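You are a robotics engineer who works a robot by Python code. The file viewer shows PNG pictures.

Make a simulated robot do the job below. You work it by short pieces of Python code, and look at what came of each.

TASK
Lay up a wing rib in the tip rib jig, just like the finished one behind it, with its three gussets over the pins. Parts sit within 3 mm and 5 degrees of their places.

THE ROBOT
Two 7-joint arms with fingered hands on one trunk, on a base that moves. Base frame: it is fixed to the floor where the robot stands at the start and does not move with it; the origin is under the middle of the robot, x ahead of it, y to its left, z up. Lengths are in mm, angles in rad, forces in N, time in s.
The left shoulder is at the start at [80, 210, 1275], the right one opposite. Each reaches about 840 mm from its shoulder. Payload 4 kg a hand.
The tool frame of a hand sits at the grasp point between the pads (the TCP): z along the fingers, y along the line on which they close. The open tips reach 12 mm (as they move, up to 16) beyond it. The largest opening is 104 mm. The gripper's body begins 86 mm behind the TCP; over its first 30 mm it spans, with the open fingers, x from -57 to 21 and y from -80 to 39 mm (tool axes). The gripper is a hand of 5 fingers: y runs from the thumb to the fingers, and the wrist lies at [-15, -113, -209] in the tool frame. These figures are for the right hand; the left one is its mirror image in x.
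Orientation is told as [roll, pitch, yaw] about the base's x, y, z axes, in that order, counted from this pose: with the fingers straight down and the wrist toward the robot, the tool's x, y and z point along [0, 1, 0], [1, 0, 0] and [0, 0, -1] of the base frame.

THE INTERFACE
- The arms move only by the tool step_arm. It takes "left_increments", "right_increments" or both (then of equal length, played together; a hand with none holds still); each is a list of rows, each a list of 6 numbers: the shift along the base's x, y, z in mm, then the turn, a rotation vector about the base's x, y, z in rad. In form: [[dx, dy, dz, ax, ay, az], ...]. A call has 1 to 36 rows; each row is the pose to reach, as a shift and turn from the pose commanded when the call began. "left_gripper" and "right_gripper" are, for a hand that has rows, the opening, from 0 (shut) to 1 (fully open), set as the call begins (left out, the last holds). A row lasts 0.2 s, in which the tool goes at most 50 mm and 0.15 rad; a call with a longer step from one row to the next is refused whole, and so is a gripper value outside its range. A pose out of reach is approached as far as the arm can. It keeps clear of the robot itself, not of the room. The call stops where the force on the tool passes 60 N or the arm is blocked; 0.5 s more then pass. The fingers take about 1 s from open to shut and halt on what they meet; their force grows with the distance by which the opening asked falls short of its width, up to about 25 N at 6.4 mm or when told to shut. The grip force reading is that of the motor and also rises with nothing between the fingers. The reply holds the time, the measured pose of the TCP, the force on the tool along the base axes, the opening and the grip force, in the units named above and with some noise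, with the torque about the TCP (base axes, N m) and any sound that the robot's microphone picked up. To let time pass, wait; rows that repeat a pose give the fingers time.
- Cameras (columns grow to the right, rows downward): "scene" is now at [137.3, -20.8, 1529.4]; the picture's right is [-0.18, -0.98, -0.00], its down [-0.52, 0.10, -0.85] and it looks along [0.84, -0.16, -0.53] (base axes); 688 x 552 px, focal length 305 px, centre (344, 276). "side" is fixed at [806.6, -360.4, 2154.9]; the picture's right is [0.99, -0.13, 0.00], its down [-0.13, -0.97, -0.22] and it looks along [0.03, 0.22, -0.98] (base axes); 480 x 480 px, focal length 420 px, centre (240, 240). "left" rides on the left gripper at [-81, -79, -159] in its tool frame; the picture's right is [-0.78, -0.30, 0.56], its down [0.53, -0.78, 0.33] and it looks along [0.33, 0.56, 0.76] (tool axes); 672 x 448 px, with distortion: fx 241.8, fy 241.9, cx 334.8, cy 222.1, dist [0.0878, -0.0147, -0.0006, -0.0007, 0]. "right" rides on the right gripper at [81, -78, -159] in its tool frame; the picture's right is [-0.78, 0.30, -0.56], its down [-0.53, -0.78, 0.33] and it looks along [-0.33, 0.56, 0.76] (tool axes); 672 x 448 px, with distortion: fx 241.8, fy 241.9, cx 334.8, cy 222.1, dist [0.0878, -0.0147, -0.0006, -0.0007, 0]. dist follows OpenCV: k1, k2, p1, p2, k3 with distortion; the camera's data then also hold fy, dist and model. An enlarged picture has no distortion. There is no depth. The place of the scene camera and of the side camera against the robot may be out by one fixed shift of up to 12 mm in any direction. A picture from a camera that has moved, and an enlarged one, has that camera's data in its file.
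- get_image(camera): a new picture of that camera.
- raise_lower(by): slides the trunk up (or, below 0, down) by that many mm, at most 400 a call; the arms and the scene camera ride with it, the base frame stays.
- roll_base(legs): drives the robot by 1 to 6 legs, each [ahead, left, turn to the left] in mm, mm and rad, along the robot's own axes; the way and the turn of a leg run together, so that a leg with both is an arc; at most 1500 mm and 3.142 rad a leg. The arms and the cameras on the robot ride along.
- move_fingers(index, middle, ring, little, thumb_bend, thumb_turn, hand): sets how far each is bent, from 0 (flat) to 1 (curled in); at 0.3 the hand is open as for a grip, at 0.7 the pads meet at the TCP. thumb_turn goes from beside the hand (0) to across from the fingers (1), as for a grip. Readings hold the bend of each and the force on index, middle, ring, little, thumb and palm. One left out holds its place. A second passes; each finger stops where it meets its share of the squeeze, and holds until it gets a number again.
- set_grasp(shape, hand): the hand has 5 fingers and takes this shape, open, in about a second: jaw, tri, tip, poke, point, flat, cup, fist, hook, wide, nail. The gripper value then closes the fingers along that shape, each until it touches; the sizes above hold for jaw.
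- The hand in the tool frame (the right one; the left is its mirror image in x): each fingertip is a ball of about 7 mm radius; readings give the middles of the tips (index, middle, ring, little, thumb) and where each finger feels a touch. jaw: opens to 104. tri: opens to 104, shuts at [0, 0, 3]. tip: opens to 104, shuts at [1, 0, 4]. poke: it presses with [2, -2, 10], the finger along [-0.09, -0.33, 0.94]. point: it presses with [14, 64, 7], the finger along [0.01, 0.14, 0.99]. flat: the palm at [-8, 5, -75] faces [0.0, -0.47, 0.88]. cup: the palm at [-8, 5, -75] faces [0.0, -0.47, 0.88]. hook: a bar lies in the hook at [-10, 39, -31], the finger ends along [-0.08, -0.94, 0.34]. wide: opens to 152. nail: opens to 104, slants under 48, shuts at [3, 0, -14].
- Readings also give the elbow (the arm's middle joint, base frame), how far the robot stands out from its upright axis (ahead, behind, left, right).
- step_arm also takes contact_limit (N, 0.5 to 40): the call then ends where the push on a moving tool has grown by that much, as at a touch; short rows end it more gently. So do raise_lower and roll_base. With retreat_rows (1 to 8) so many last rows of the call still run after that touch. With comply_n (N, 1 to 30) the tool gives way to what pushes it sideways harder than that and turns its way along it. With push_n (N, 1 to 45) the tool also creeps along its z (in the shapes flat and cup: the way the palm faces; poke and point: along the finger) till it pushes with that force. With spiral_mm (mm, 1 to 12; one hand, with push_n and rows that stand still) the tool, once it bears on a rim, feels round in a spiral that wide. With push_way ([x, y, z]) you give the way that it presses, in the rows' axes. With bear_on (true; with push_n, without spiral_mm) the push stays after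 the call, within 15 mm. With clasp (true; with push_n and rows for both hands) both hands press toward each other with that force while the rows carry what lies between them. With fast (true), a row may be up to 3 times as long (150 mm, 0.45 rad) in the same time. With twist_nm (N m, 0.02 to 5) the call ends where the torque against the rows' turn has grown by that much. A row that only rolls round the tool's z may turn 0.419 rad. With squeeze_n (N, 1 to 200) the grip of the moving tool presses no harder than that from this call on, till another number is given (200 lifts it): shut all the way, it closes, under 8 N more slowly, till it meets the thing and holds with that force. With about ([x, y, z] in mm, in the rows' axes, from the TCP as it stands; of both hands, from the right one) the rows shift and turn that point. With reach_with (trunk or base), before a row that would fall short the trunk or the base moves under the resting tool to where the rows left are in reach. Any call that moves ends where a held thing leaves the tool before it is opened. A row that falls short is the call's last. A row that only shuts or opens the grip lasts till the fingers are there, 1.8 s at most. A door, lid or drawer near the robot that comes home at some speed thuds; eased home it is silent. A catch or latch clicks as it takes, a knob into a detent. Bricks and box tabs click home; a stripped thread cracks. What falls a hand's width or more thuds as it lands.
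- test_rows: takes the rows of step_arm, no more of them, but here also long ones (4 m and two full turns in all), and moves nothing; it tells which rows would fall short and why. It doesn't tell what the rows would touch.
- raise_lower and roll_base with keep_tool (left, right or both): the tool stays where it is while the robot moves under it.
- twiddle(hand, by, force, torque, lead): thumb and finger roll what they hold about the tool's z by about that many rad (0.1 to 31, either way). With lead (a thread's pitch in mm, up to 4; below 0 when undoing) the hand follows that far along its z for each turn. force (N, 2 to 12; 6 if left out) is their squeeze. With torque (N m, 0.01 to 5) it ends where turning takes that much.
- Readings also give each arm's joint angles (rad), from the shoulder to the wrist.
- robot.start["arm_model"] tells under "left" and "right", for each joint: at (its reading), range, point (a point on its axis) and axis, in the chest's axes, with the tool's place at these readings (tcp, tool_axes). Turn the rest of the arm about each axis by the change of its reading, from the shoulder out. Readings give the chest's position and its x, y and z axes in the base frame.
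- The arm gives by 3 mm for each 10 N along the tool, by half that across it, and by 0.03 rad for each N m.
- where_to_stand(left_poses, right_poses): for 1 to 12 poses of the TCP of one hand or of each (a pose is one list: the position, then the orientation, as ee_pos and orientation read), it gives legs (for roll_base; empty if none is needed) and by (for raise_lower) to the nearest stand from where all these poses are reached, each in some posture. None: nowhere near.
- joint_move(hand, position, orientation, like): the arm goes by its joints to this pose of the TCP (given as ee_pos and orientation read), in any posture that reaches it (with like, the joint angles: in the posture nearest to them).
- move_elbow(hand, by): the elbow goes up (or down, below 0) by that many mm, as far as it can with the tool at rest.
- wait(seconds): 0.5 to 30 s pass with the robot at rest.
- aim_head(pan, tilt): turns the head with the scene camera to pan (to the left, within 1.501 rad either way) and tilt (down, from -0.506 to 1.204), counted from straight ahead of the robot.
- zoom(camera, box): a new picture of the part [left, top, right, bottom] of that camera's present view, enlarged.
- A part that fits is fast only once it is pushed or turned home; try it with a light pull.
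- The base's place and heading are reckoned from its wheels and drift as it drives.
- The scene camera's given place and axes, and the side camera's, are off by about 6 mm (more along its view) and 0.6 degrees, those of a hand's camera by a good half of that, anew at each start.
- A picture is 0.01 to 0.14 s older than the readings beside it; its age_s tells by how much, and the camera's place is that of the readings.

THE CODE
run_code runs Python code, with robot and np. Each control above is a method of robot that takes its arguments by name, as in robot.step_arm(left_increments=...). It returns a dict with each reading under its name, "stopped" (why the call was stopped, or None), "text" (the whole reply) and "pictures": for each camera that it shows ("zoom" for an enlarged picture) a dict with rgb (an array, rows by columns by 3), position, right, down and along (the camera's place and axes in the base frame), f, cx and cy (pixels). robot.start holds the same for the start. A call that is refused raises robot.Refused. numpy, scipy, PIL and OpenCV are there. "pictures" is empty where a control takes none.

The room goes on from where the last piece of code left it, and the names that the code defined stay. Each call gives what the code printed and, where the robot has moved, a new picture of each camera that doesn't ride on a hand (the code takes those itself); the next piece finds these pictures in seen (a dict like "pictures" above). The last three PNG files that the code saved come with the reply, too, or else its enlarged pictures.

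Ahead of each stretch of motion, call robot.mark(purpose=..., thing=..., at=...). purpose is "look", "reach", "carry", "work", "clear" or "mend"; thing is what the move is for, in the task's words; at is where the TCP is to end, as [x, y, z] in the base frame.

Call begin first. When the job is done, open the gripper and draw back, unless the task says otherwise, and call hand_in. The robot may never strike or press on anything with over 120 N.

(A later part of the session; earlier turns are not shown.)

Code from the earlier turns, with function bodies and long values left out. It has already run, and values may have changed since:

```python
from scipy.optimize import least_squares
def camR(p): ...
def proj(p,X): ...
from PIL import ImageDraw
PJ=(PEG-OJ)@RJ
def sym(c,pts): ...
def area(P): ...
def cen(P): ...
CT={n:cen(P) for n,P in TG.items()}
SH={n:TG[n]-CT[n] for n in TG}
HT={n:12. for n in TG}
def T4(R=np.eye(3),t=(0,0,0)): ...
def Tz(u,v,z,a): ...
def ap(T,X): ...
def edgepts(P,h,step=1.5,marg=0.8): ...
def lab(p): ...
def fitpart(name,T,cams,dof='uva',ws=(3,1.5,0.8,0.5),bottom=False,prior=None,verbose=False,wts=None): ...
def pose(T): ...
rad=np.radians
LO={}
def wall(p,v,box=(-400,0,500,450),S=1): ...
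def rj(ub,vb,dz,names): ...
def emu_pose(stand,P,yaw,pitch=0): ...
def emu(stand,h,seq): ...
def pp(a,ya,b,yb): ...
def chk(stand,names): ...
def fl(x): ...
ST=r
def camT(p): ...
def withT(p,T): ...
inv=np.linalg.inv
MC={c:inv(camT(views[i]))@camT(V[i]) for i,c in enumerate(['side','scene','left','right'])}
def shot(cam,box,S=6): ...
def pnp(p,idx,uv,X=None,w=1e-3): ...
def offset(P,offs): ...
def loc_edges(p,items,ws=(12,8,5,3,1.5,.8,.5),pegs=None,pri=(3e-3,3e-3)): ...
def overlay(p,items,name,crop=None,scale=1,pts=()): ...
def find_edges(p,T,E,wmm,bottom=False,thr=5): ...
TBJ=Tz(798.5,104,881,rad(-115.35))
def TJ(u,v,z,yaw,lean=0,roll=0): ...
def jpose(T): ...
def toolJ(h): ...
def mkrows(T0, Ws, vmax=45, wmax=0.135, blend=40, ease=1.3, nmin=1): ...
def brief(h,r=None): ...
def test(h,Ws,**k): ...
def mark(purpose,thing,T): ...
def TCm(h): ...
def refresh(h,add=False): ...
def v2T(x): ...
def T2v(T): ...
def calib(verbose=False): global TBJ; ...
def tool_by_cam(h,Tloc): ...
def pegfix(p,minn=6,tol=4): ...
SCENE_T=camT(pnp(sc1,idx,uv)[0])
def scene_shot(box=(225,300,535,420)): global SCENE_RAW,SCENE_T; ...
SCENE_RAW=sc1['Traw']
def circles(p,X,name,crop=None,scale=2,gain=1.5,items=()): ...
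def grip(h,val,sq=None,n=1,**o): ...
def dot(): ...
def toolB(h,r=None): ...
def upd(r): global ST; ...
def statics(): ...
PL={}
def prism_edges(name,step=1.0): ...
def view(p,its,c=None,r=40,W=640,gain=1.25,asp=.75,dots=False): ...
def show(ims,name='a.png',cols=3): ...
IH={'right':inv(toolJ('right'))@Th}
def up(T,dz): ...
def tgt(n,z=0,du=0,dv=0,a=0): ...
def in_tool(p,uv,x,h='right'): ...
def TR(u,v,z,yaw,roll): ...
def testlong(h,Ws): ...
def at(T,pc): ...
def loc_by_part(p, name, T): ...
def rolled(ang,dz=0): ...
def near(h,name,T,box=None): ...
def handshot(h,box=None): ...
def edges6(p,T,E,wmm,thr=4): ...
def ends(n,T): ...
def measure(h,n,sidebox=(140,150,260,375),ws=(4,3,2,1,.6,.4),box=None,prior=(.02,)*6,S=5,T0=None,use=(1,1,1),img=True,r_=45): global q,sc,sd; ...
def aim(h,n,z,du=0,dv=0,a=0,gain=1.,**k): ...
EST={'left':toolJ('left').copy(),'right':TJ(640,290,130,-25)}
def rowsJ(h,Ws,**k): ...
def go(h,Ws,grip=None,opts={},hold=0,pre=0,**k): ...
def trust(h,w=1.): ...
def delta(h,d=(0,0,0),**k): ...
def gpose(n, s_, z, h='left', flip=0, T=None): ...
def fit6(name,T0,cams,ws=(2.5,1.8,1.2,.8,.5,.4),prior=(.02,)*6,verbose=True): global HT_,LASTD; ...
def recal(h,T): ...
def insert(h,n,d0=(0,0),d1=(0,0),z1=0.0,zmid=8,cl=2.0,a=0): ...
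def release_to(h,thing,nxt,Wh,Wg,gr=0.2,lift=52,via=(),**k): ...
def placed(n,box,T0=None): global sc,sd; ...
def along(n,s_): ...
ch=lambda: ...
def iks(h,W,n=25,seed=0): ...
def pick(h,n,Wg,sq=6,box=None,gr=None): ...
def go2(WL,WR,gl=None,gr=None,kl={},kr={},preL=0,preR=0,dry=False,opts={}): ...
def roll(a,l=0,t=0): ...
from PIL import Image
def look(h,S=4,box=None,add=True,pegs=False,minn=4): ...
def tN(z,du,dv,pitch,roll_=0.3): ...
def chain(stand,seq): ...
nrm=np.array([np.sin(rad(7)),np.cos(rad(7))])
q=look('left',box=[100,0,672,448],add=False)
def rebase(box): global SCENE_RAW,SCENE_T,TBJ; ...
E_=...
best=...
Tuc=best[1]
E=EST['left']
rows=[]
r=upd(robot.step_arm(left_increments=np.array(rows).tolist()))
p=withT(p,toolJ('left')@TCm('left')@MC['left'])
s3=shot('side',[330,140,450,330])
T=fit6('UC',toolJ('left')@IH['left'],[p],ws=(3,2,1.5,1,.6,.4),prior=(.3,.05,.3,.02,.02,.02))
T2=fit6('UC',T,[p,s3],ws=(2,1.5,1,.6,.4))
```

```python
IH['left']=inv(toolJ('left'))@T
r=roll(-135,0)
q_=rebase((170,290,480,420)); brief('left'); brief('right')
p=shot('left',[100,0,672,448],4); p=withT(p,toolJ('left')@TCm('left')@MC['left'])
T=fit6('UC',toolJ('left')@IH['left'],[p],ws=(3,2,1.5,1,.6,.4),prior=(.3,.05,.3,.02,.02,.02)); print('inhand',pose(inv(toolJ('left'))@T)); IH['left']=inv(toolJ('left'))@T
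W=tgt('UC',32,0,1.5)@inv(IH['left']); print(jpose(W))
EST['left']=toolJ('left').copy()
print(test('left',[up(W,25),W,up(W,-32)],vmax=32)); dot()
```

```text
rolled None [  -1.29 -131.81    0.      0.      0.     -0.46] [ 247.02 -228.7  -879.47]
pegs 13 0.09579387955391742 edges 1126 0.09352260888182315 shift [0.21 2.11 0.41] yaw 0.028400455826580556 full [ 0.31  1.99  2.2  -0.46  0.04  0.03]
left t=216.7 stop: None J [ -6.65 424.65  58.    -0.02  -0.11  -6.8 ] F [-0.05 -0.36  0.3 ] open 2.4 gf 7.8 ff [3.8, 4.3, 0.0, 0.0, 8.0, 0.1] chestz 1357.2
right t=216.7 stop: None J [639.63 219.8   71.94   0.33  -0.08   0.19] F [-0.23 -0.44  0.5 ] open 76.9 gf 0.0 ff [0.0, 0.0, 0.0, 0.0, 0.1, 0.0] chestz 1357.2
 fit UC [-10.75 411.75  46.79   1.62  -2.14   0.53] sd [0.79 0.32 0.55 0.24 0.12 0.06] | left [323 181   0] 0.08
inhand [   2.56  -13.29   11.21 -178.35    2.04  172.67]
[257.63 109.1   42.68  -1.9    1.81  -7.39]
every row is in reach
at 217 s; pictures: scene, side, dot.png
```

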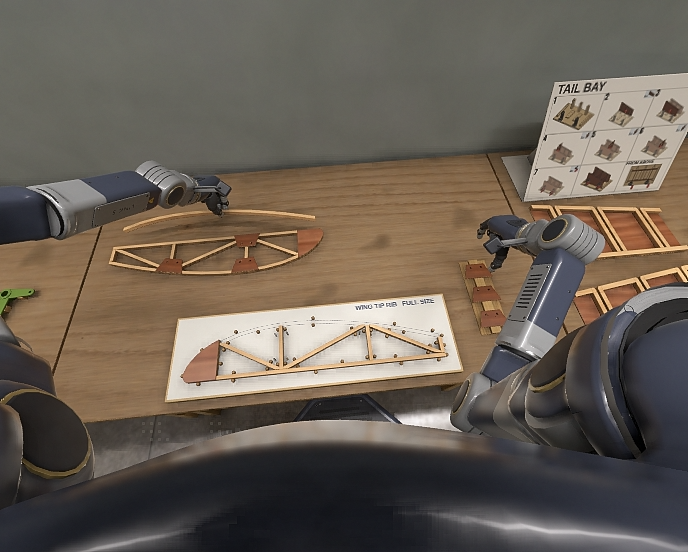

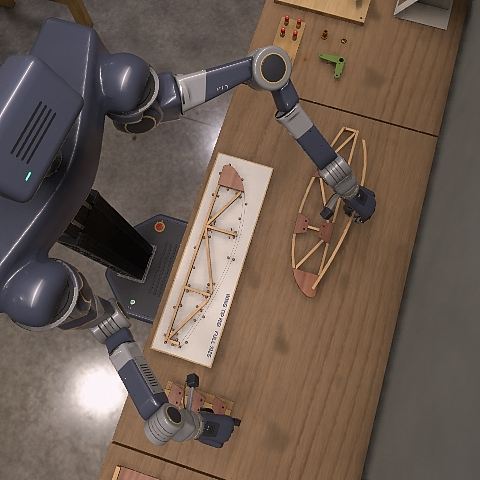

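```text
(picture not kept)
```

```python
SCB=(170,290,480,420)
def scene_shot(box=None):
    global SCENE_T,SCENE_RAW
    p=shot('scene',list(box or SCB)); p=withT(p,SCENE_T@inv(SCENE_RAW)@p['Traw'])
    o=pegfix(p)
    if o: SCENE_T=camT(o[0]); SCENE_RAW=p['Traw']; print('scene pegs',len(o[1]),'err %.2f'%o[3].mean(),'moved',pose(inv(camT(p))@SCENE_T)); p=withT(p,SCENE_T)
    return p
for i in range(2):
    p=shot('left',[100,0,672,448],4); p=withT(p,toolJ('left')@TCm('left')@MC['left'])
    T=fit6('UC',toolJ('left')@IH['left'],[p],ws=(3,2,1.5,1,.6,.4),prior=(.3,.05,.3,.02,.02,.02)); print('inhand',pose(inv(toolJ('left'))@T))
sd=shot('side',[140,150,280,375]); sc=scene_shot()
for n in list(PL):
    T_=fitpart(n,PL[n],[sd,sc],dof='uva',ws=(1.5,1,.6,.4)); print(n,pose(T_)-[*CT[n],0,0,0,0]); PL[n]=T_
# clearance of each part and peg to the cap's slot
Pc=ap(tgt('UC'),np.c_[SH['UC'],np.zeros(26)])[:,:2]; inner,outer=Pc[:13],Pc[13:][::-1]
for n in PL:
    if n=='LC': continue
    P=ap(PL[n],np.c_[SH[n],np.zeros(len(SH[n]))])[:,:2]; g=np.interp(P[:,0],inner[:,0],inner[:,1])-P[:,1]
    print(n,'gap to inner',g.min().round(2),P[g.argmin()])
for x in PJ:
    gi=np.interp(x[0],inner[:,0],inner[:,1])-x[1]; go_=x[1]-np.interp(x[0],outer[:,0],outer[:,1])
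    if 0<gi<9 or 0<go_<9: print('peg',x[:2],'inner' if gi>0 else 'outer',round(max(gi,go_)-4,2))
print(inner[[0,-1]],outer[[0,-1]])
show([view(sc,[('UC',tgt('UC'))],c=(250,60,6),r=300,W=1800,asp=.4)])
```

```text
fit UC [-10.91 411.71  46.9    1.68  -2.15   0.55] sd [0.81 0.28 0.51 0.22 0.12 0.05] | left [324 182   0] 0.09
inhand [   2.72  -13.35   11.1  -178.28    2.05  172.65]
 fit UC [-10.89 411.74  46.83   1.7   -2.13   0.56] sd [0.81 0.28 0.52 0.22 0.12 0.05] | left [321 183   0] 0.08
inhand [   2.71  -13.32   11.17 -178.26    2.03  172.64]
scene pegs 13 err 0.08 moved [ 0.12  1.74 -0.57  0.14 -0.01  0.01]
U3 [ 0.16 -0.26  0.    0.    0.   -0.83]
LC [ 0.35 -0.51  0.37 -0.01 -0.   -0.03]
U1 [ 0.02 -0.78 -0.23  0.    0.    0.69]
D2 [ 0.18 -0.42  0.42  0.    0.    0.15]
D3 [ 0.61 -0.23 -0.    0.    0.   -0.32]
U2 [ 0.14 -0.75  0.11  0.    0.   -0.68]
D1 [ 1.04 -0.03 -0.02  0.    0.   -0.08]
N [-0.77 -0.31  0.    0.    0.    0.39]
U3 gap to inner 1.13 [504.72  43.3 ]
U1 gap to inner 1.46 [134.92 106.83]
D2 gap to inner 0.58 [334.57  89.84]
D3 gap to inner -0.12 [344.78  88.4 ]
U2 gap to inner 1.25 [343.91  87.22]
D1 gap to inner 1.15 [ 1.64 78.81]
N gap to inner -8.36 [-1.54 87.83]
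peg [16.82 80.13] inner 1.39
peg [ 33.44 104.73] outer 0.76
peg [85.31 99.25] inner 0.6
peg [131.05  99.83] inner 4.33
peg [147.91  99.86] inner 4.87
peg [214.15 102.95] inner 0.46
peg [214.79 119.95] outer 0.57
peg [390.47  73.34] inner 0.61
peg [405.47  86.93] outer 0.66
peg [423.11  64.63] inner 0.66
peg [490.74  61.85] outer 0.64
[[  0.3   79.47]
 [504.2   44.43]] [[  0.3   87.98]
 [504.2   52.84]]
at 217 s; pictures: a.png
```

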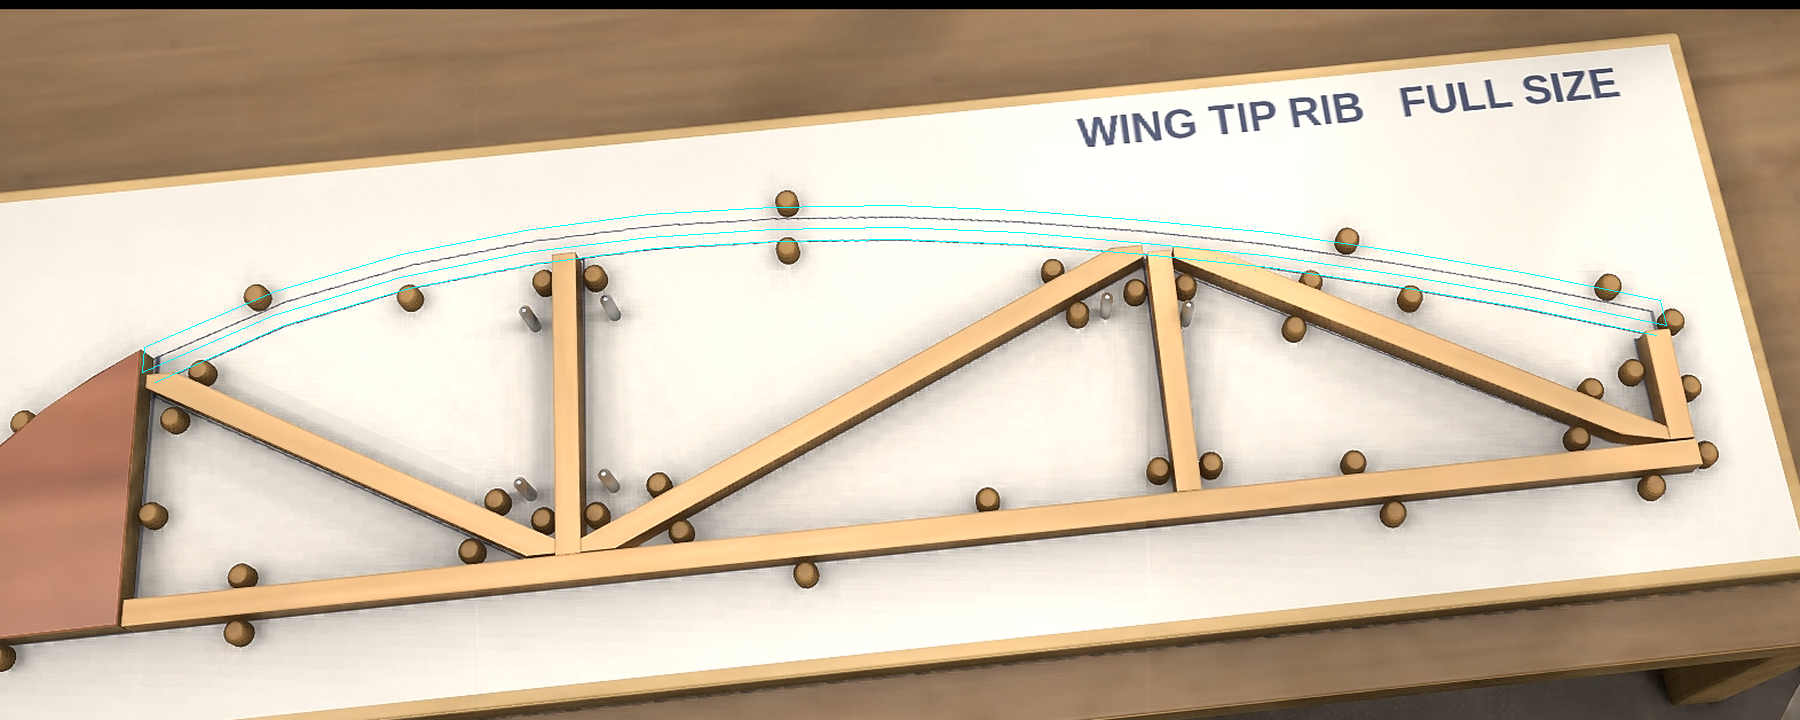

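```python
IH['left']=inv(toolJ('left'))@T
W=tgt('UC',31,-.4,1.)@inv(IH['left'])
r=go('left',[up(W,22),W],vmax=30,ease=3,hold=2)
UB=(150,160,260,360)
T=measure('left','UC',UB,ws=(6,4,3,2,1,.6,.4),img=False)
show([view(sc,[('UC',T)],c=(250,80,20),r=290,W=1500,asp=.33)])
Image.fromarray(view(q,[('UC',T)],c=T[:3,3]+[60,0,0],r=180,W=900)).save('b.png')
```

```text
left t=221.4 stop: None J [256.42 109.49  40.    -2.14   1.91  -7.68] F [-0.62  0.37  0.8 ] open 1.3 gf 7.1 ff [3.4, 4.5, 0.0, 0.0, 7.9, 0.0] chestz 1354.9
 look left pegs 6 err 0.07 edges 566 0.10 tool [257.18 109.04  40.86  -2.06   1.74  -7.6 ] vs reading [ 0.76 -0.45  0.86  0.08 -0.16  0.09]
 fit UC [251.66  95.74  30.03  -2.2    2.16   0.95] sd [0.15 0.05 0.1  0.18 0.04 0.02] | left [275 179   0] 0.12 ; side [295   0   0] 0.25 ; scene [262  87  16] 0.14
  err [-1.34  1.3  30.03 -2.2   2.16  0.95]
  ends err [[-0.93 -2.86 39.98]
 [-0.73  5.49 22.31]]
  inhand [  3.39 -13.51  11.43 179.57  -0.13 171.45]
at 221 s; pictures: scene, side, dot.png, a.png, b.png
```

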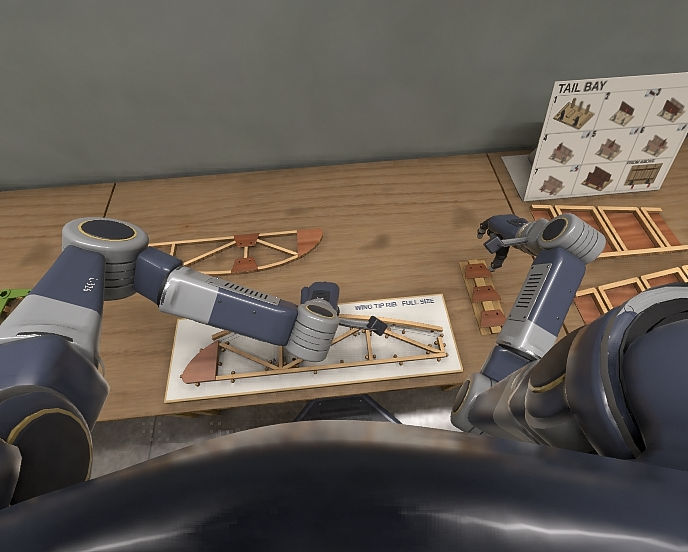

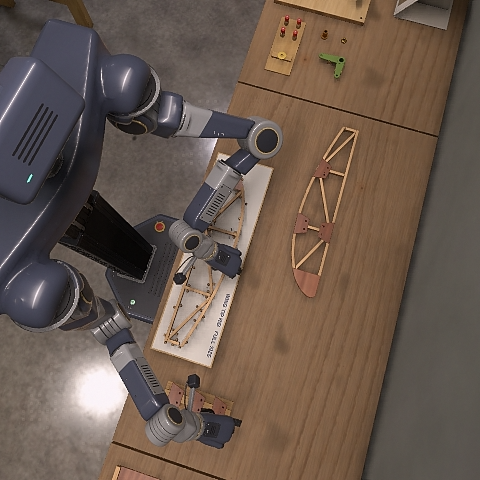

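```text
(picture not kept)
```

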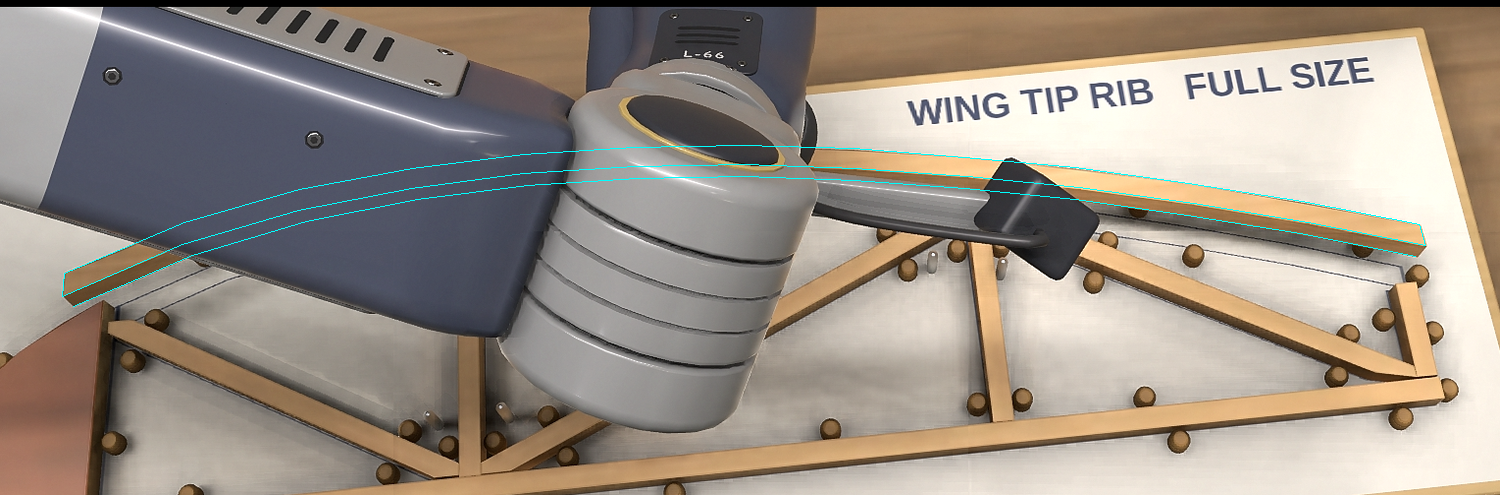

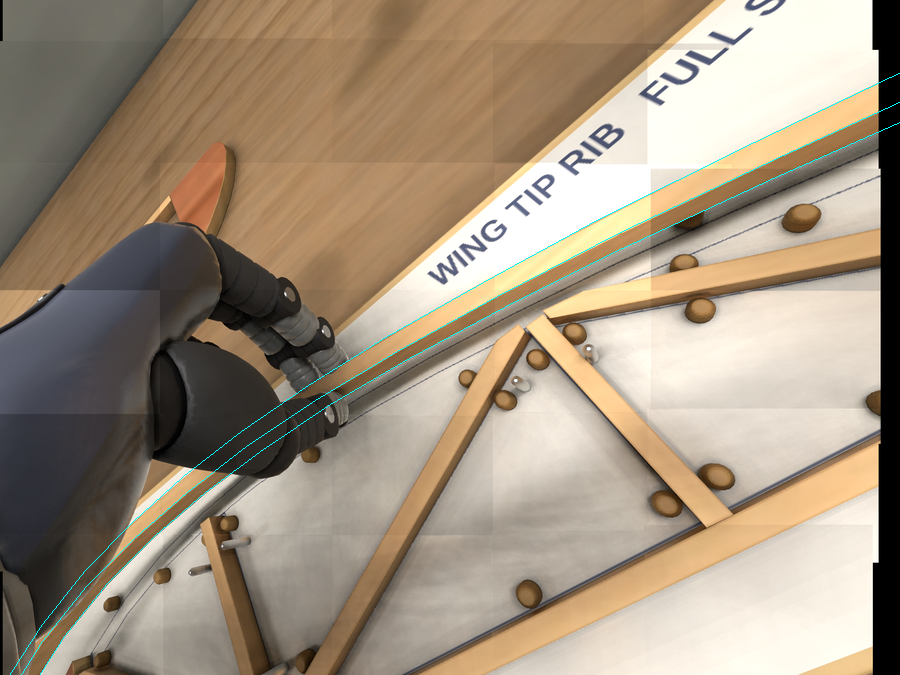

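```python
trust('left',.8)
r=aim('left','UC',18,-.4,1.1,vmax=4,wmax=.012,ease=2,hold=2)
T=measure('left','UC',UB,ws=(6,4,3,2,1,.6,.4),img=False); print(ST['left_fingertips'])
show([view(sc,[('UC',T)],c=(250,80,20),r=290,W=1500,asp=.33)])
```

```text
off command [-0.2   0.41 -0.75] [-0.07 -0.04 -0.18]
left t=223.3 stop: None J [257.23 109.56  30.96   0.46   0.01  -8.46] F [ 0.17 -0.36  0.  ] open 1.3 gf 7.2 ff [3.5, 4.4, 0.0, 0.0, 8.1, 0.0] chestz 1355.3
 look left pegs 4 err 0.01 edges 441 0.11 tool [258.11 109.28  30.9    0.46  -0.09  -8.44] vs reading [ 0.88 -0.28 -0.06  0.   -0.1   0.02]
 fit UC [253.32  96.22  19.83   0.04  -0.09   0.09] sd [0.11 0.04 0.08 0.15 0.03 0.01] | left [277 178   0] 0.10 ; side [348   0   0] 0.16 ; scene [287 103  16] 0.14
  err [ 0.32  1.79 19.83  0.04 -0.09  0.09]
  ends err [[ 0.34  1.41 19.43]
 [ 0.39  2.16 20.19]]
  inhand [  2.84 -13.71  10.95 179.6   -0.07 171.48]
[[-7.6, 8.3, 3.8], [7.9, 8.7, 4.4], [24.2, -5.2, -65.4], [37.1, -4.8, -70.7], [-0.6, -9.6, 2.2]]
at 223 s; pictures: scene, side, dot.png, a.png
```

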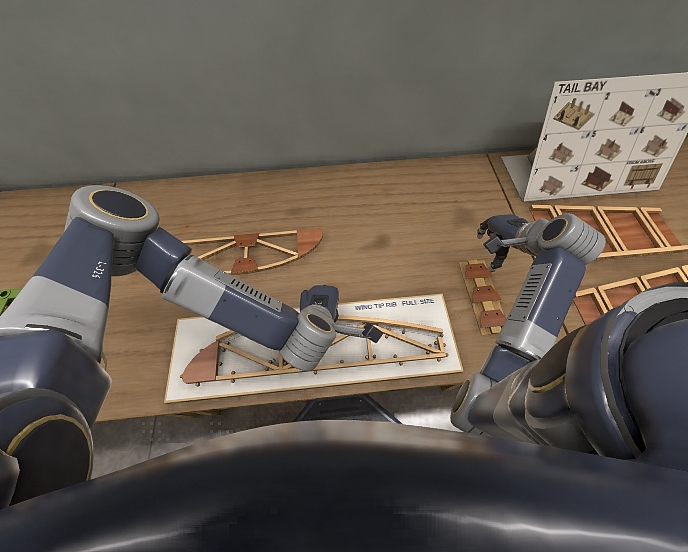

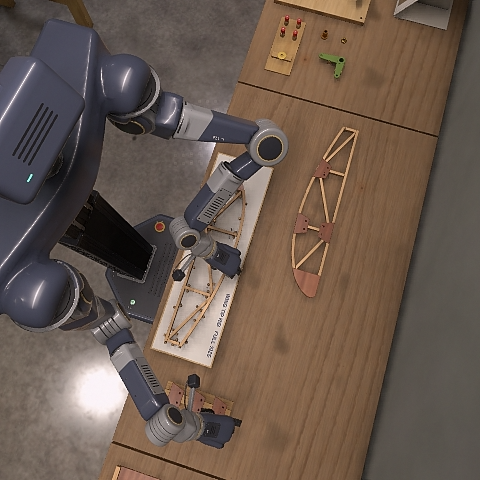

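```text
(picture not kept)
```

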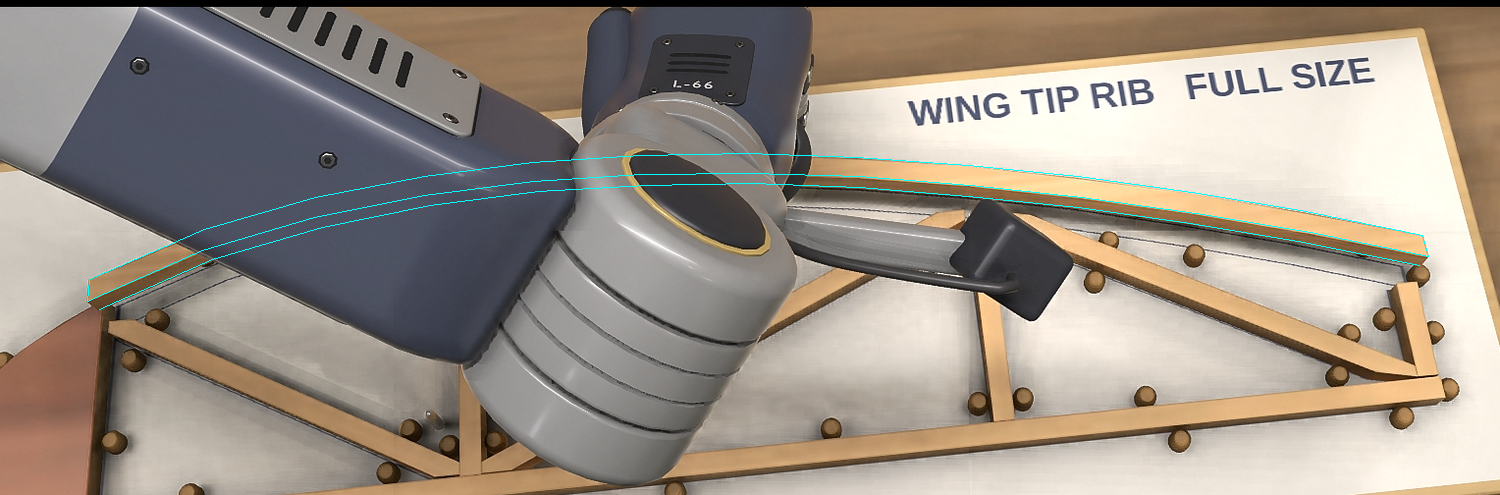

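```python
trust('left',.8)
I=inv(IH['left'])
r=go('left',[tgt('UC',13,-.3,1.15)@I,tgt('UC',8.3,-.3,1.0)@I],vmax=3.5,blend=2,ease=2,hold=1,opts={'contact_limit':2.})
T=measure('left','UC',UB,ws=(3,2,1,.6,.4),img=False)
show([view(sc,[('UC',T)],c=(250,80,20),r=290,W=1500,asp=.33)])
```

```text
off command [0.18 0.97 1.36] [ 0.02 -0.02  0.11]
left t=224.9 stop: None J [257.41 108.93  19.62   0.49  -0.01  -8.51] F [ 0.19  0.53 -0.2 ] open 1.3 gf 7.0 ff [3.6, 4.5, 0.0, 0.0, 8.2, 0.1] chestz 1355.9
 look left pegs 4 err 0.02 edges 472 0.10 tool [257.6  108.62  19.1    0.48  -0.05  -8.48] vs reading [ 0.19 -0.31 -0.52 -0.01 -0.03  0.03]
 fit UC [252.69  95.4    8.25  -0.12   0.06   0.08] sd [0.12 0.04 0.08 0.16 0.03 0.01] | left [276 165   0] 0.11 ; side [295   0   0] 0.17 ; scene [298 127  16] 0.15
  err [-0.3   0.97  8.25 -0.12  0.06  0.08]
  ends err [[-0.29  0.63  8.55]
 [-0.24  1.3   8.08]]
  inhand [  2.92 -13.88  10.73 179.41  -0.18 171.45]
at 225 s; pictures: scene, side, dot.png, a.png
```

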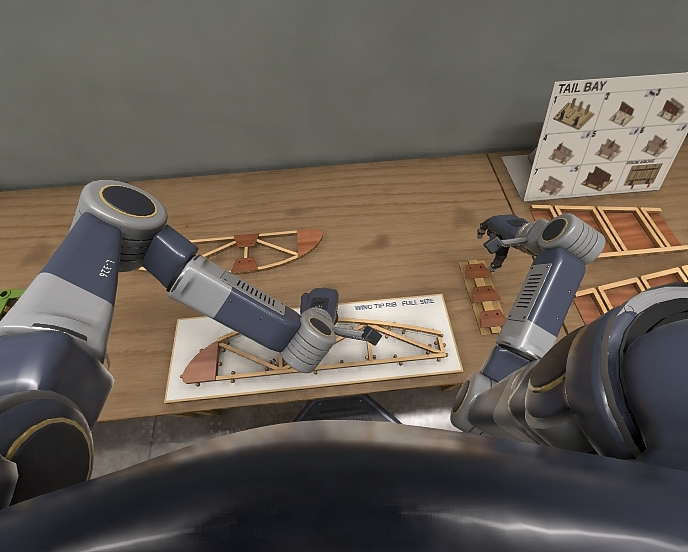

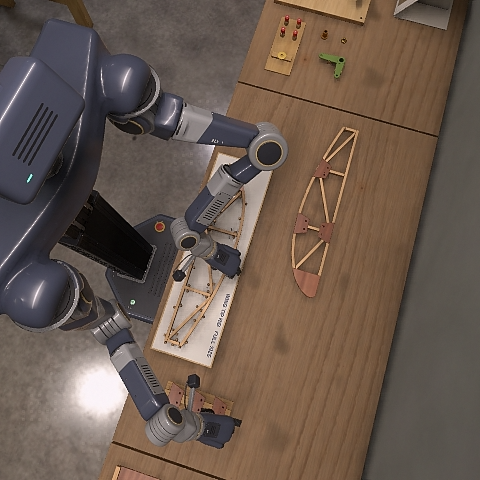

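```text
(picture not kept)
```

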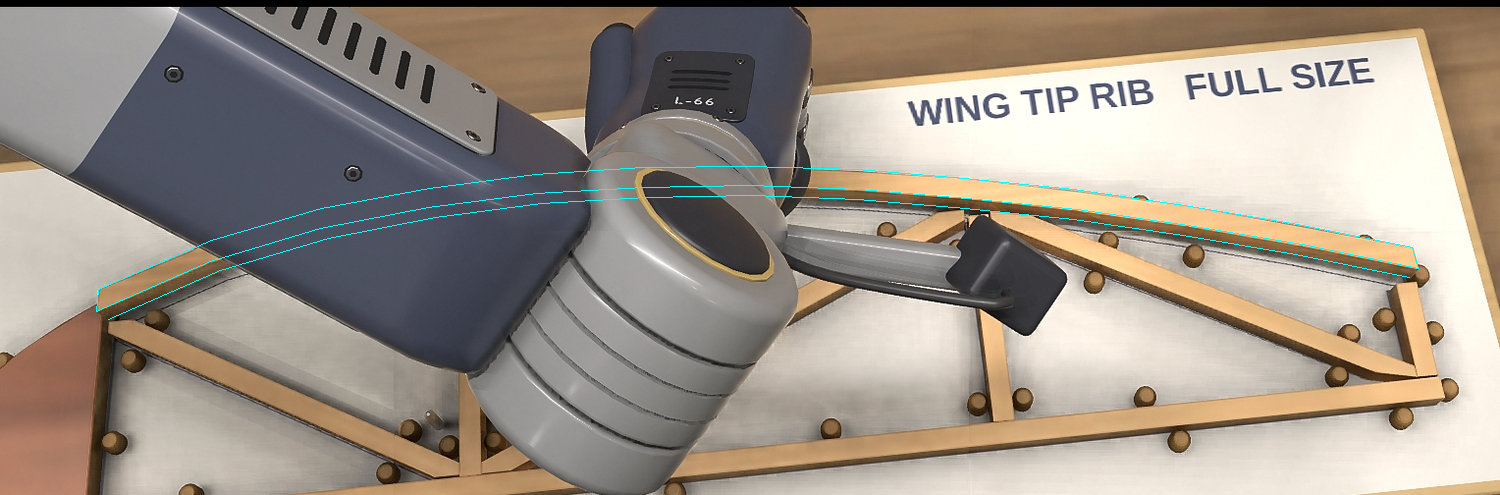

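```python
trust('left',.8)
I=inv(IH['left'])
r=go('left',[tgt('UC',5.5,-.25,.3)@I,tgt('UC',-.2,-.2,.15)@I],vmax=3,blend=2,ease=1.5,hold=1,opts={'contact_limit':2.})
T=measure('left','UC',UB,ws=(3,2,1,.6,.4),img=False)
show([view(sc,[('UC',T)],c=(250,80,20),r=290,W=1500,asp=.33)])
```

```text
off command [ 0.08  0.12 -0.25] [ 0.07 -0.04  0.05]
left t=226.5 stop: stopped in row 5 (left hand): the force on the tool changed by as much as was asked; the commanded pose now lies on the row's line, as far along as the tool got J [257.67 107.05  10.64   0.48  -0.08  -8.5 ] F [ 0.45 -0.01  1.6 ] open 1.6 gf 7.1 ff [3.6, 4.6, 0.1, 0.1, 9.1, 0.0] chestz 1356.3
 look left edges 588 0.13 tool [257.73 107.18  11.43   0.49  -0.23  -8.48] vs reading [ 0.07  0.13  0.8   0.01 -0.15  0.02]
 fit UC [252.75  94.23   0.26   0.1   -0.09   0.11] sd [0.12 0.04 0.08 0.17 0.03 0.01] | left [281 128   0] 0.09 ; side [276   0   0] 0.17 ; scene [296 117   9] 0.15
  err [-0.25 -0.21  0.26  0.1  -0.09  0.11]
  ends err [[-0.22 -0.71 -0.16]
 [-0.16  0.29  0.57]]
  inhand [  3.07 -13.64  11.05 179.66  -0.21 171.41]
at 227 s; pictures: scene, side, dot.png, a.png
```

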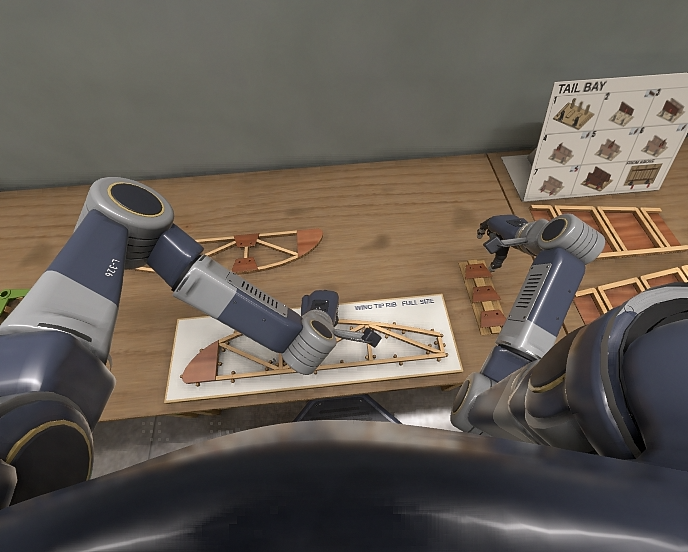

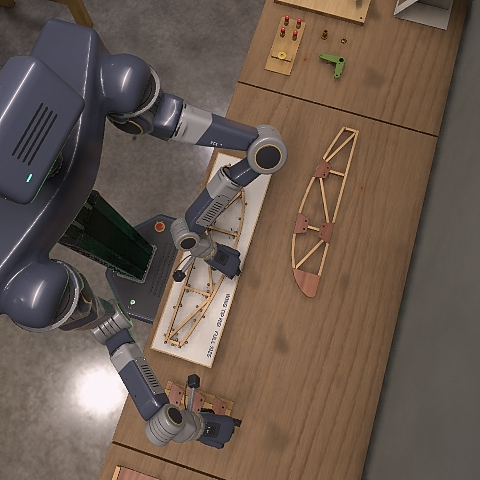

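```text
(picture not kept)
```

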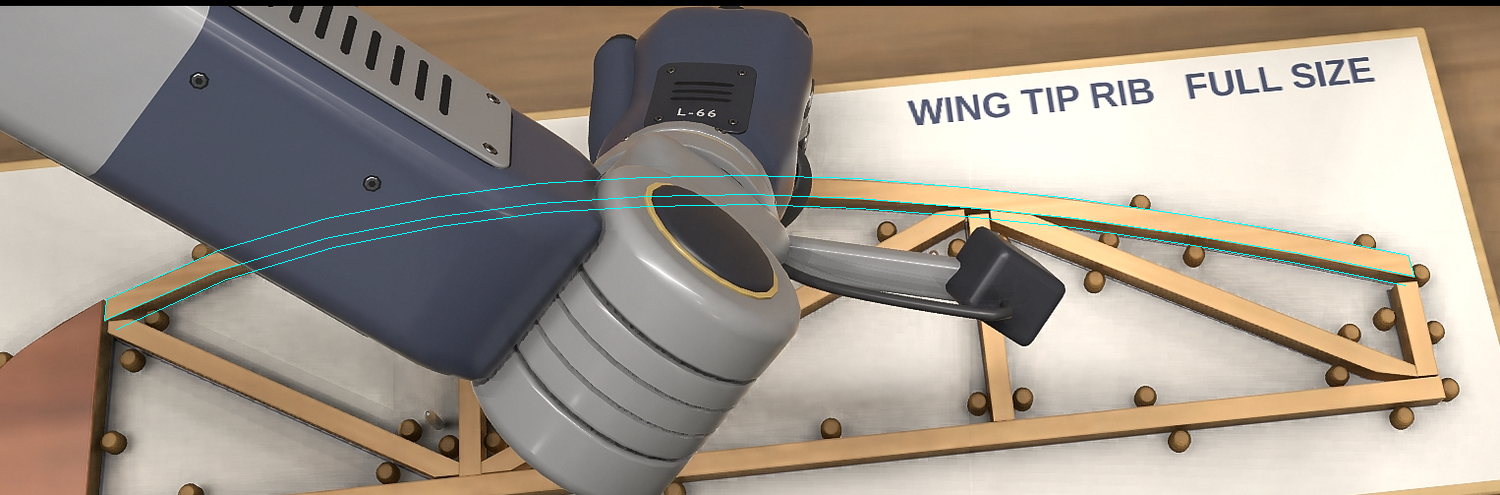

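```python
trust('left',.8); E=EST['left']
WL=[up(E,60),TJ(-170,170,125,0)]
print(test('left',WL))
mark('clear','curved cap',WL[-1])
r=grip('left',.18)
r=go('left',WL)
T=placed('UC',(140,150,280,375))
for n in list(PL):
    T_=fit6(n,PL[n],[sd,sc],ws=(1.5,1,.6,.4),prior=(.02,.02,.1,.2 if n!='N' else .05,.05,.02),verbose=False); print(n,pose(T_)-[*CT[n],0,0,0,0])
show([view(sc,[],c=(220,60,6),r=320,W=1800,asp=.36)])
```

```text
off command [0.07 0.13 0.8 ] [ 0.01 -0.15  0.02]
left hand would fall short: row 5, 6, 7, 8, 9, 10, 11, 12 (row 5: joint 3, 5 at its end (1 is at the shoulder); short by 20.0 mm and 0.0 rad; another posture of the arm reaches the last pose; with reach_with the robot looks for a place from which the rows are in reach)
left t=228.0 stop: None J [257.25 107.17  10.44   0.4   -0.01  -8.49] F [0.33 0.48 1.1 ] open 21.9 gf 2.7 ff [0.7, 0.0, 0.0, 0.0, 0.0, 0.0] chestz 1356.3
  tips [[-9.1, 16.5, 4.5], [7.4, 16.6, 3.2], [25.3, -6.6, -56.7], [36.0, -7.9, -62.6], [-0.4, -21.1, 3.5]]
left t=229.5 stop: None J [147.97 125.67  85.98   0.02   0.31  -6.2 ] F [-0.35  0.28 -0.1 ] open 18.4 gf 0.1 ff [0.0, 0.0, 0.0, 0.0, 0.1, 0.0] chestz 1354.6
head pan, tilt: [-0.099, 1.1]
  placed UC err [-0.38  0.48 -0.12  0.    0.    0.02]
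  ends err [[-0.38  0.39 -0.12]
 [-0.37  0.57 -0.12]]
U3 [-0.18 -0.25 -0.35  0.29  1.66 -0.84]
LC [ 0.6  -0.66 -0.26 -0.4   0.03 -0.02]
U1 [-0.11 -0.23 -2.23  0.12 -1.59  0.69]
D2 [-0.06  0.05 -1.23  0.32  0.18  0.11]
D3 [ 0.84 -0.26 -0.41  0.55 -0.21 -0.31]
U2 [-0.03 -0.66 -0.81  0.13  0.7  -0.69]
D1 [ 0.69 -0.03 -0.91  0.12 -0.18 -0.02]
N [-0.67 -0.27  0.25 -0.5  -0.14  0.46]
UC [-0.42  0.66 -0.05  0.87 -0.09  0.02]
at 230 s; pictures: scene, side, a.png
```

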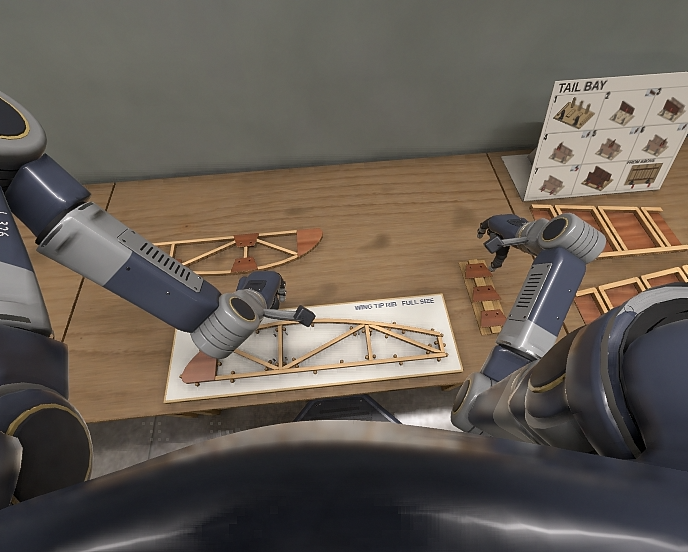

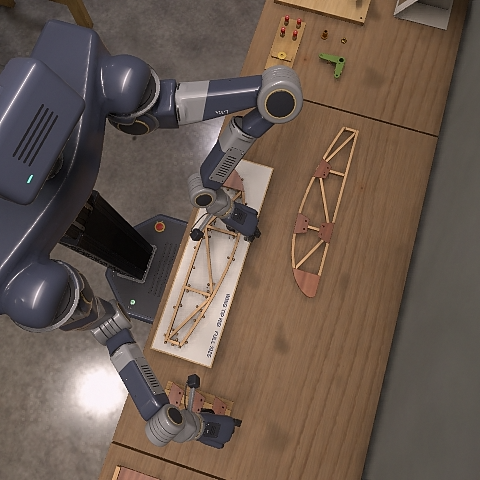

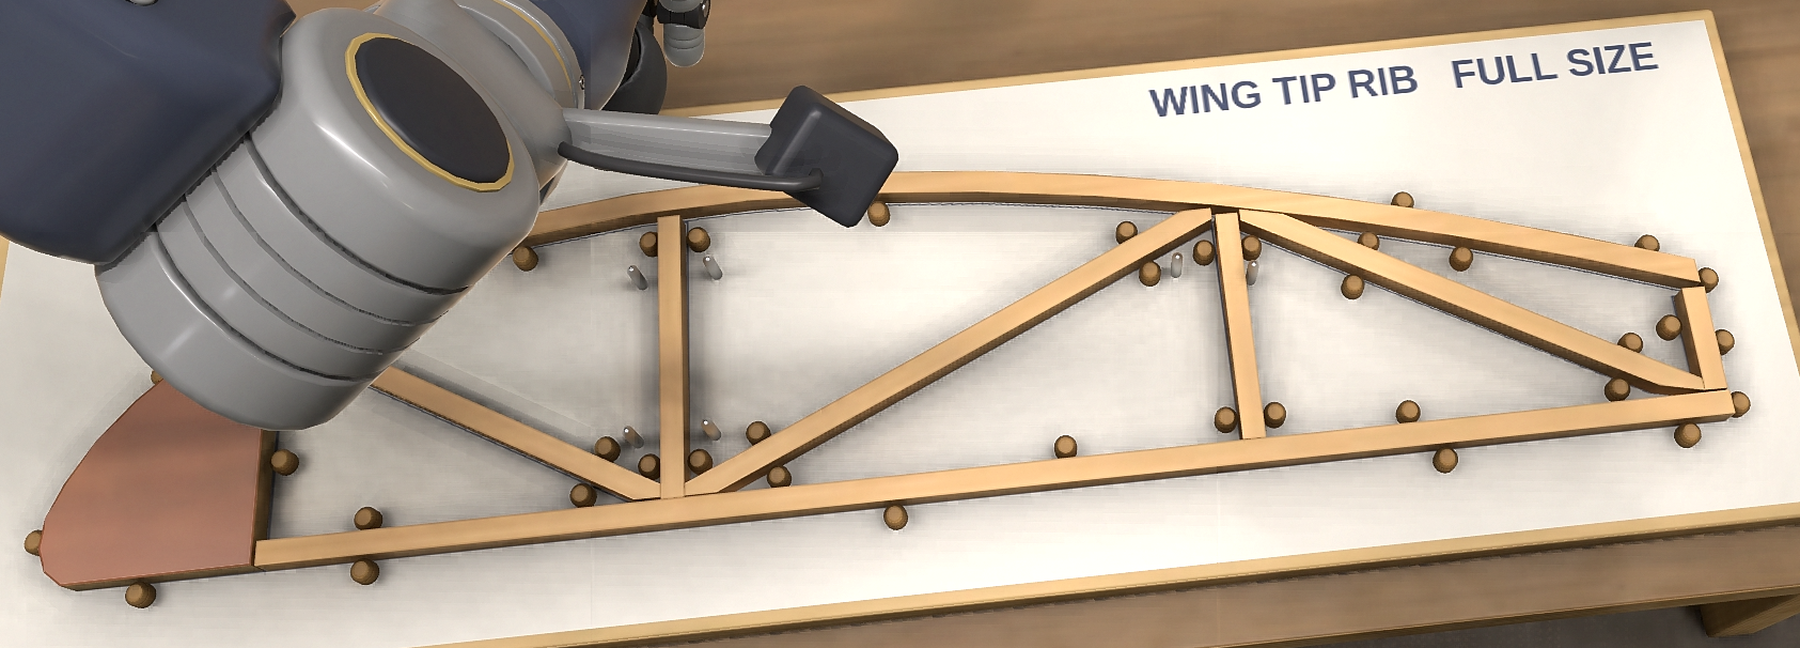

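```python
EST['left']=toolJ('left').copy()
ql=look('left',pegs='both',box=[100,0,672,448],S=6,add=False)
PIN=np.array([(126,29),(153,29),(126,86),(153,87),(320,71),(346.5,65)],float)
def pinview(p,X,r=9,W=300,H=20,R=2.0):
    c=np.array([X[0],X[1],10.]); cc=proj(p,c)[0]; rr=r*1.5*p['f']/((c-p['position'])@camR(p)[2]); crop=tuple(int(a) for a in(cc[0]-rr,cc[1]-rr,cc[0]+rr,cc[1]+rr)); s=W/(crop[2]-crop[0]); sy=W/(crop[3]-crop[1])
    im=Image.fromarray(p['rgb']).crop(crop).resize((W,W),Image.LANCZOS); d=ImageDraw.Draw(im)
    f=lambda X_:(proj(p,X_)+.5-crop[:2])*[s,sy]-.5
    t=np.linspace(0,2*np.pi,25)
    for z_,R_,col in((0,R,(0,255,255)),(H,.3,(255,0,0))):
        d.line([tuple(a) for a in f(np.c_[X[0]+R_*np.cos(t),X[1]+R_*np.sin(t),np.full(25,z_)])],fill=col)
    return np.array(im)
sd=shot('side',[170,210,250,320])
G=np.vstack([np.hstack([pinview(p,X) for X in PIN]) for p in (ql,sd,sc)]); Image.fromarray(G).save('a.png')
```

```text
look left edges 1058 0.11 tool [149.37 124.79  85.42   0.02   0.3   -6.14] vs reading [ 1.4  -0.88 -0.56  0.   -0.01  0.07]
at 230 s; pictures: dot.png, a.png
```

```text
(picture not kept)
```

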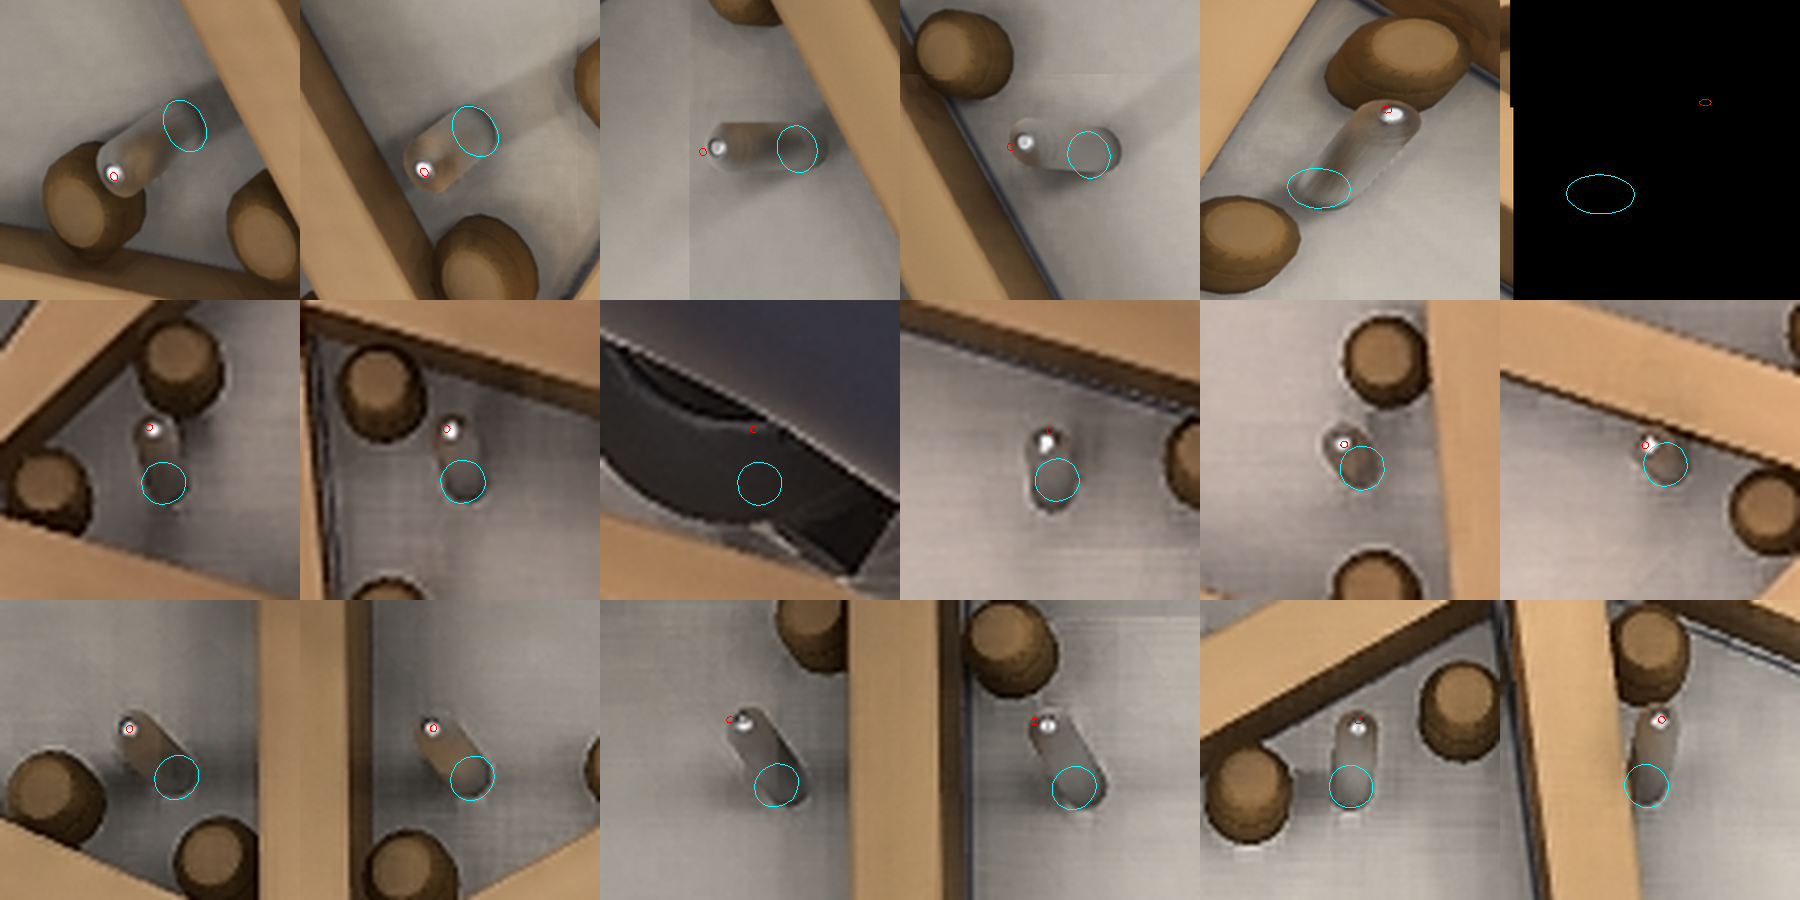

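```python
import scipy.ndimage as ndi
def glint(p,X,rmm=2.2):
    uv=proj(p,X)[0]; s=p['f']/((np.array(X)-p['position'])@camR(p)[2]); rr=int(rmm*s)+1; x0,y0=int(uv[0])-rr,int(uv[1])-rr
    if x0<0 or y0<0: return None
    c=p['rgb'][y0:y0+2*rr+1,x0:x0+2*rr+1].astype(float).min(2)
    if c.size==0 or c.max()<185: return None
    w=np.clip(c-(c.max()-45),0,None); l,n=ndi.label(w>0); k=l.flat[c.argmax()]; cy,cx=ndi.center_of_mass(w*(l==k)); return np.array([x0+cx,y0+cy])
PT=[]
for X in PIN:
    X3=np.array([*X,19.5]); ob=[(p,glint(p,X3)) for p in(ql,sd,sc)]; ob=[o for o in ob if o[1] is not None]
    f=lambda x,zf=None:np.concatenate([(proj(p,[x[0],x[1],x[2] if zf is None else zf])[0]-u)/(p['f']/((X3-p['position'])@camR(p)[2])) for p,u in ob]+[[(x[2]-19.5)*.02]])
    so=least_squares(f,X3); s2=least_squares(lambda x:f(x,19.3),X3); print(len(ob),so.x,np.abs(so.fun).max().round(2),'| z fixed',s2.x[:2],s2.fun[:-1]); PT.append(s2.x[:2])
PT=np.array(PT)
for i in range(3):
    a,b=PT[2*i],PT[2*i+1]; print((a+b)/2,np.linalg.norm(b-a),np.degrees(np.arctan2(*(b-a)[::-1])))
print(SH['G'],HT['G'],[ (k,pose(LO[k])) for k in LO], [k for k in SH])
qr=look('right',box=[0,0,560,448],S=6,add=False)
sg=shot('side',[150,370,245,435]); scg=shot('scene',[450,250,520,345]); scg=withT(scg,SCENE_T@inv(SCENE_RAW)@scg['Traw'])
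its=[(k,LO[k]) for k in LO]
show([view(p,its,c=(644,150,-5),r=130,W=600,asp=1.) for p in(qr,sg,scg)])
```

```text
3 [125.58  29.15  18.78] 0.14 | z fixed [125.72  29.15] [ 0.04  0.08 -0.03 -0.14  0.1  -0.18]
3 [152.86  29.2   19.13] 0.14 | z fixed [152.9  29.2] [ 0.1  -0.02 -0.06  0.01 -0.13 -0.09]
2 [126.79  85.9   18.12] 0.03 | z fixed [127.16  85.59] [-0.11  0.12  0.14 -0.06]
3 [154.14  86.81  18.94] 0.21 | z fixed [154.22  86.76] [-0.06  0.02 -0.15  0.19 -0.17 -0.08]
3 [319.85  70.51  19.88] 0.34 | z fixed [319.95  70.55] [-0.35  0.2  -0.24  0.01  0.41 -0.04]
2 [346.36  65.33  18.95] 0.11 | z fixed [346.35  65.3 ] [ 0.01 -0.13  0.13 -0.05]
[139.31  29.17] 27.17957086481924 0.10010267132951761
[140.69  86.18] 27.08209992285215 2.4560333075981253
[333.15  67.92] 26.92095375792212 -11.239466591555184
[[-36. -20.]
 [ 36. -20.]
 [ 23.  20.]
 [-23.  20.]] 3.0 [('G1', array([644.4,  79.1,  -7.1,   0. ,   0. ,   0. ])), ('G2', array([644.4, 144.1,  -7.1,   0. ,   0. ,   0. ])), ('G3', array([644.4, 209.1,  -7.1,   0. ,   0. ,   0. ]))] ['LC', 'UC', 'U1', 'U2', 'U3', 'D1', 'D2', 'D3', 'N', 'G', 'G1', 'G2', 'G3', 'U3f']
 look right edges 95 0.12 (few) 92 0.12 tool [640.52 221.47  71.29   0.26   0.04   0.43] vs reading [ 0.07  0.45  0.51 -0.   -0.    0.25]
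at 230 s; pictures: dot.png, a.png
```

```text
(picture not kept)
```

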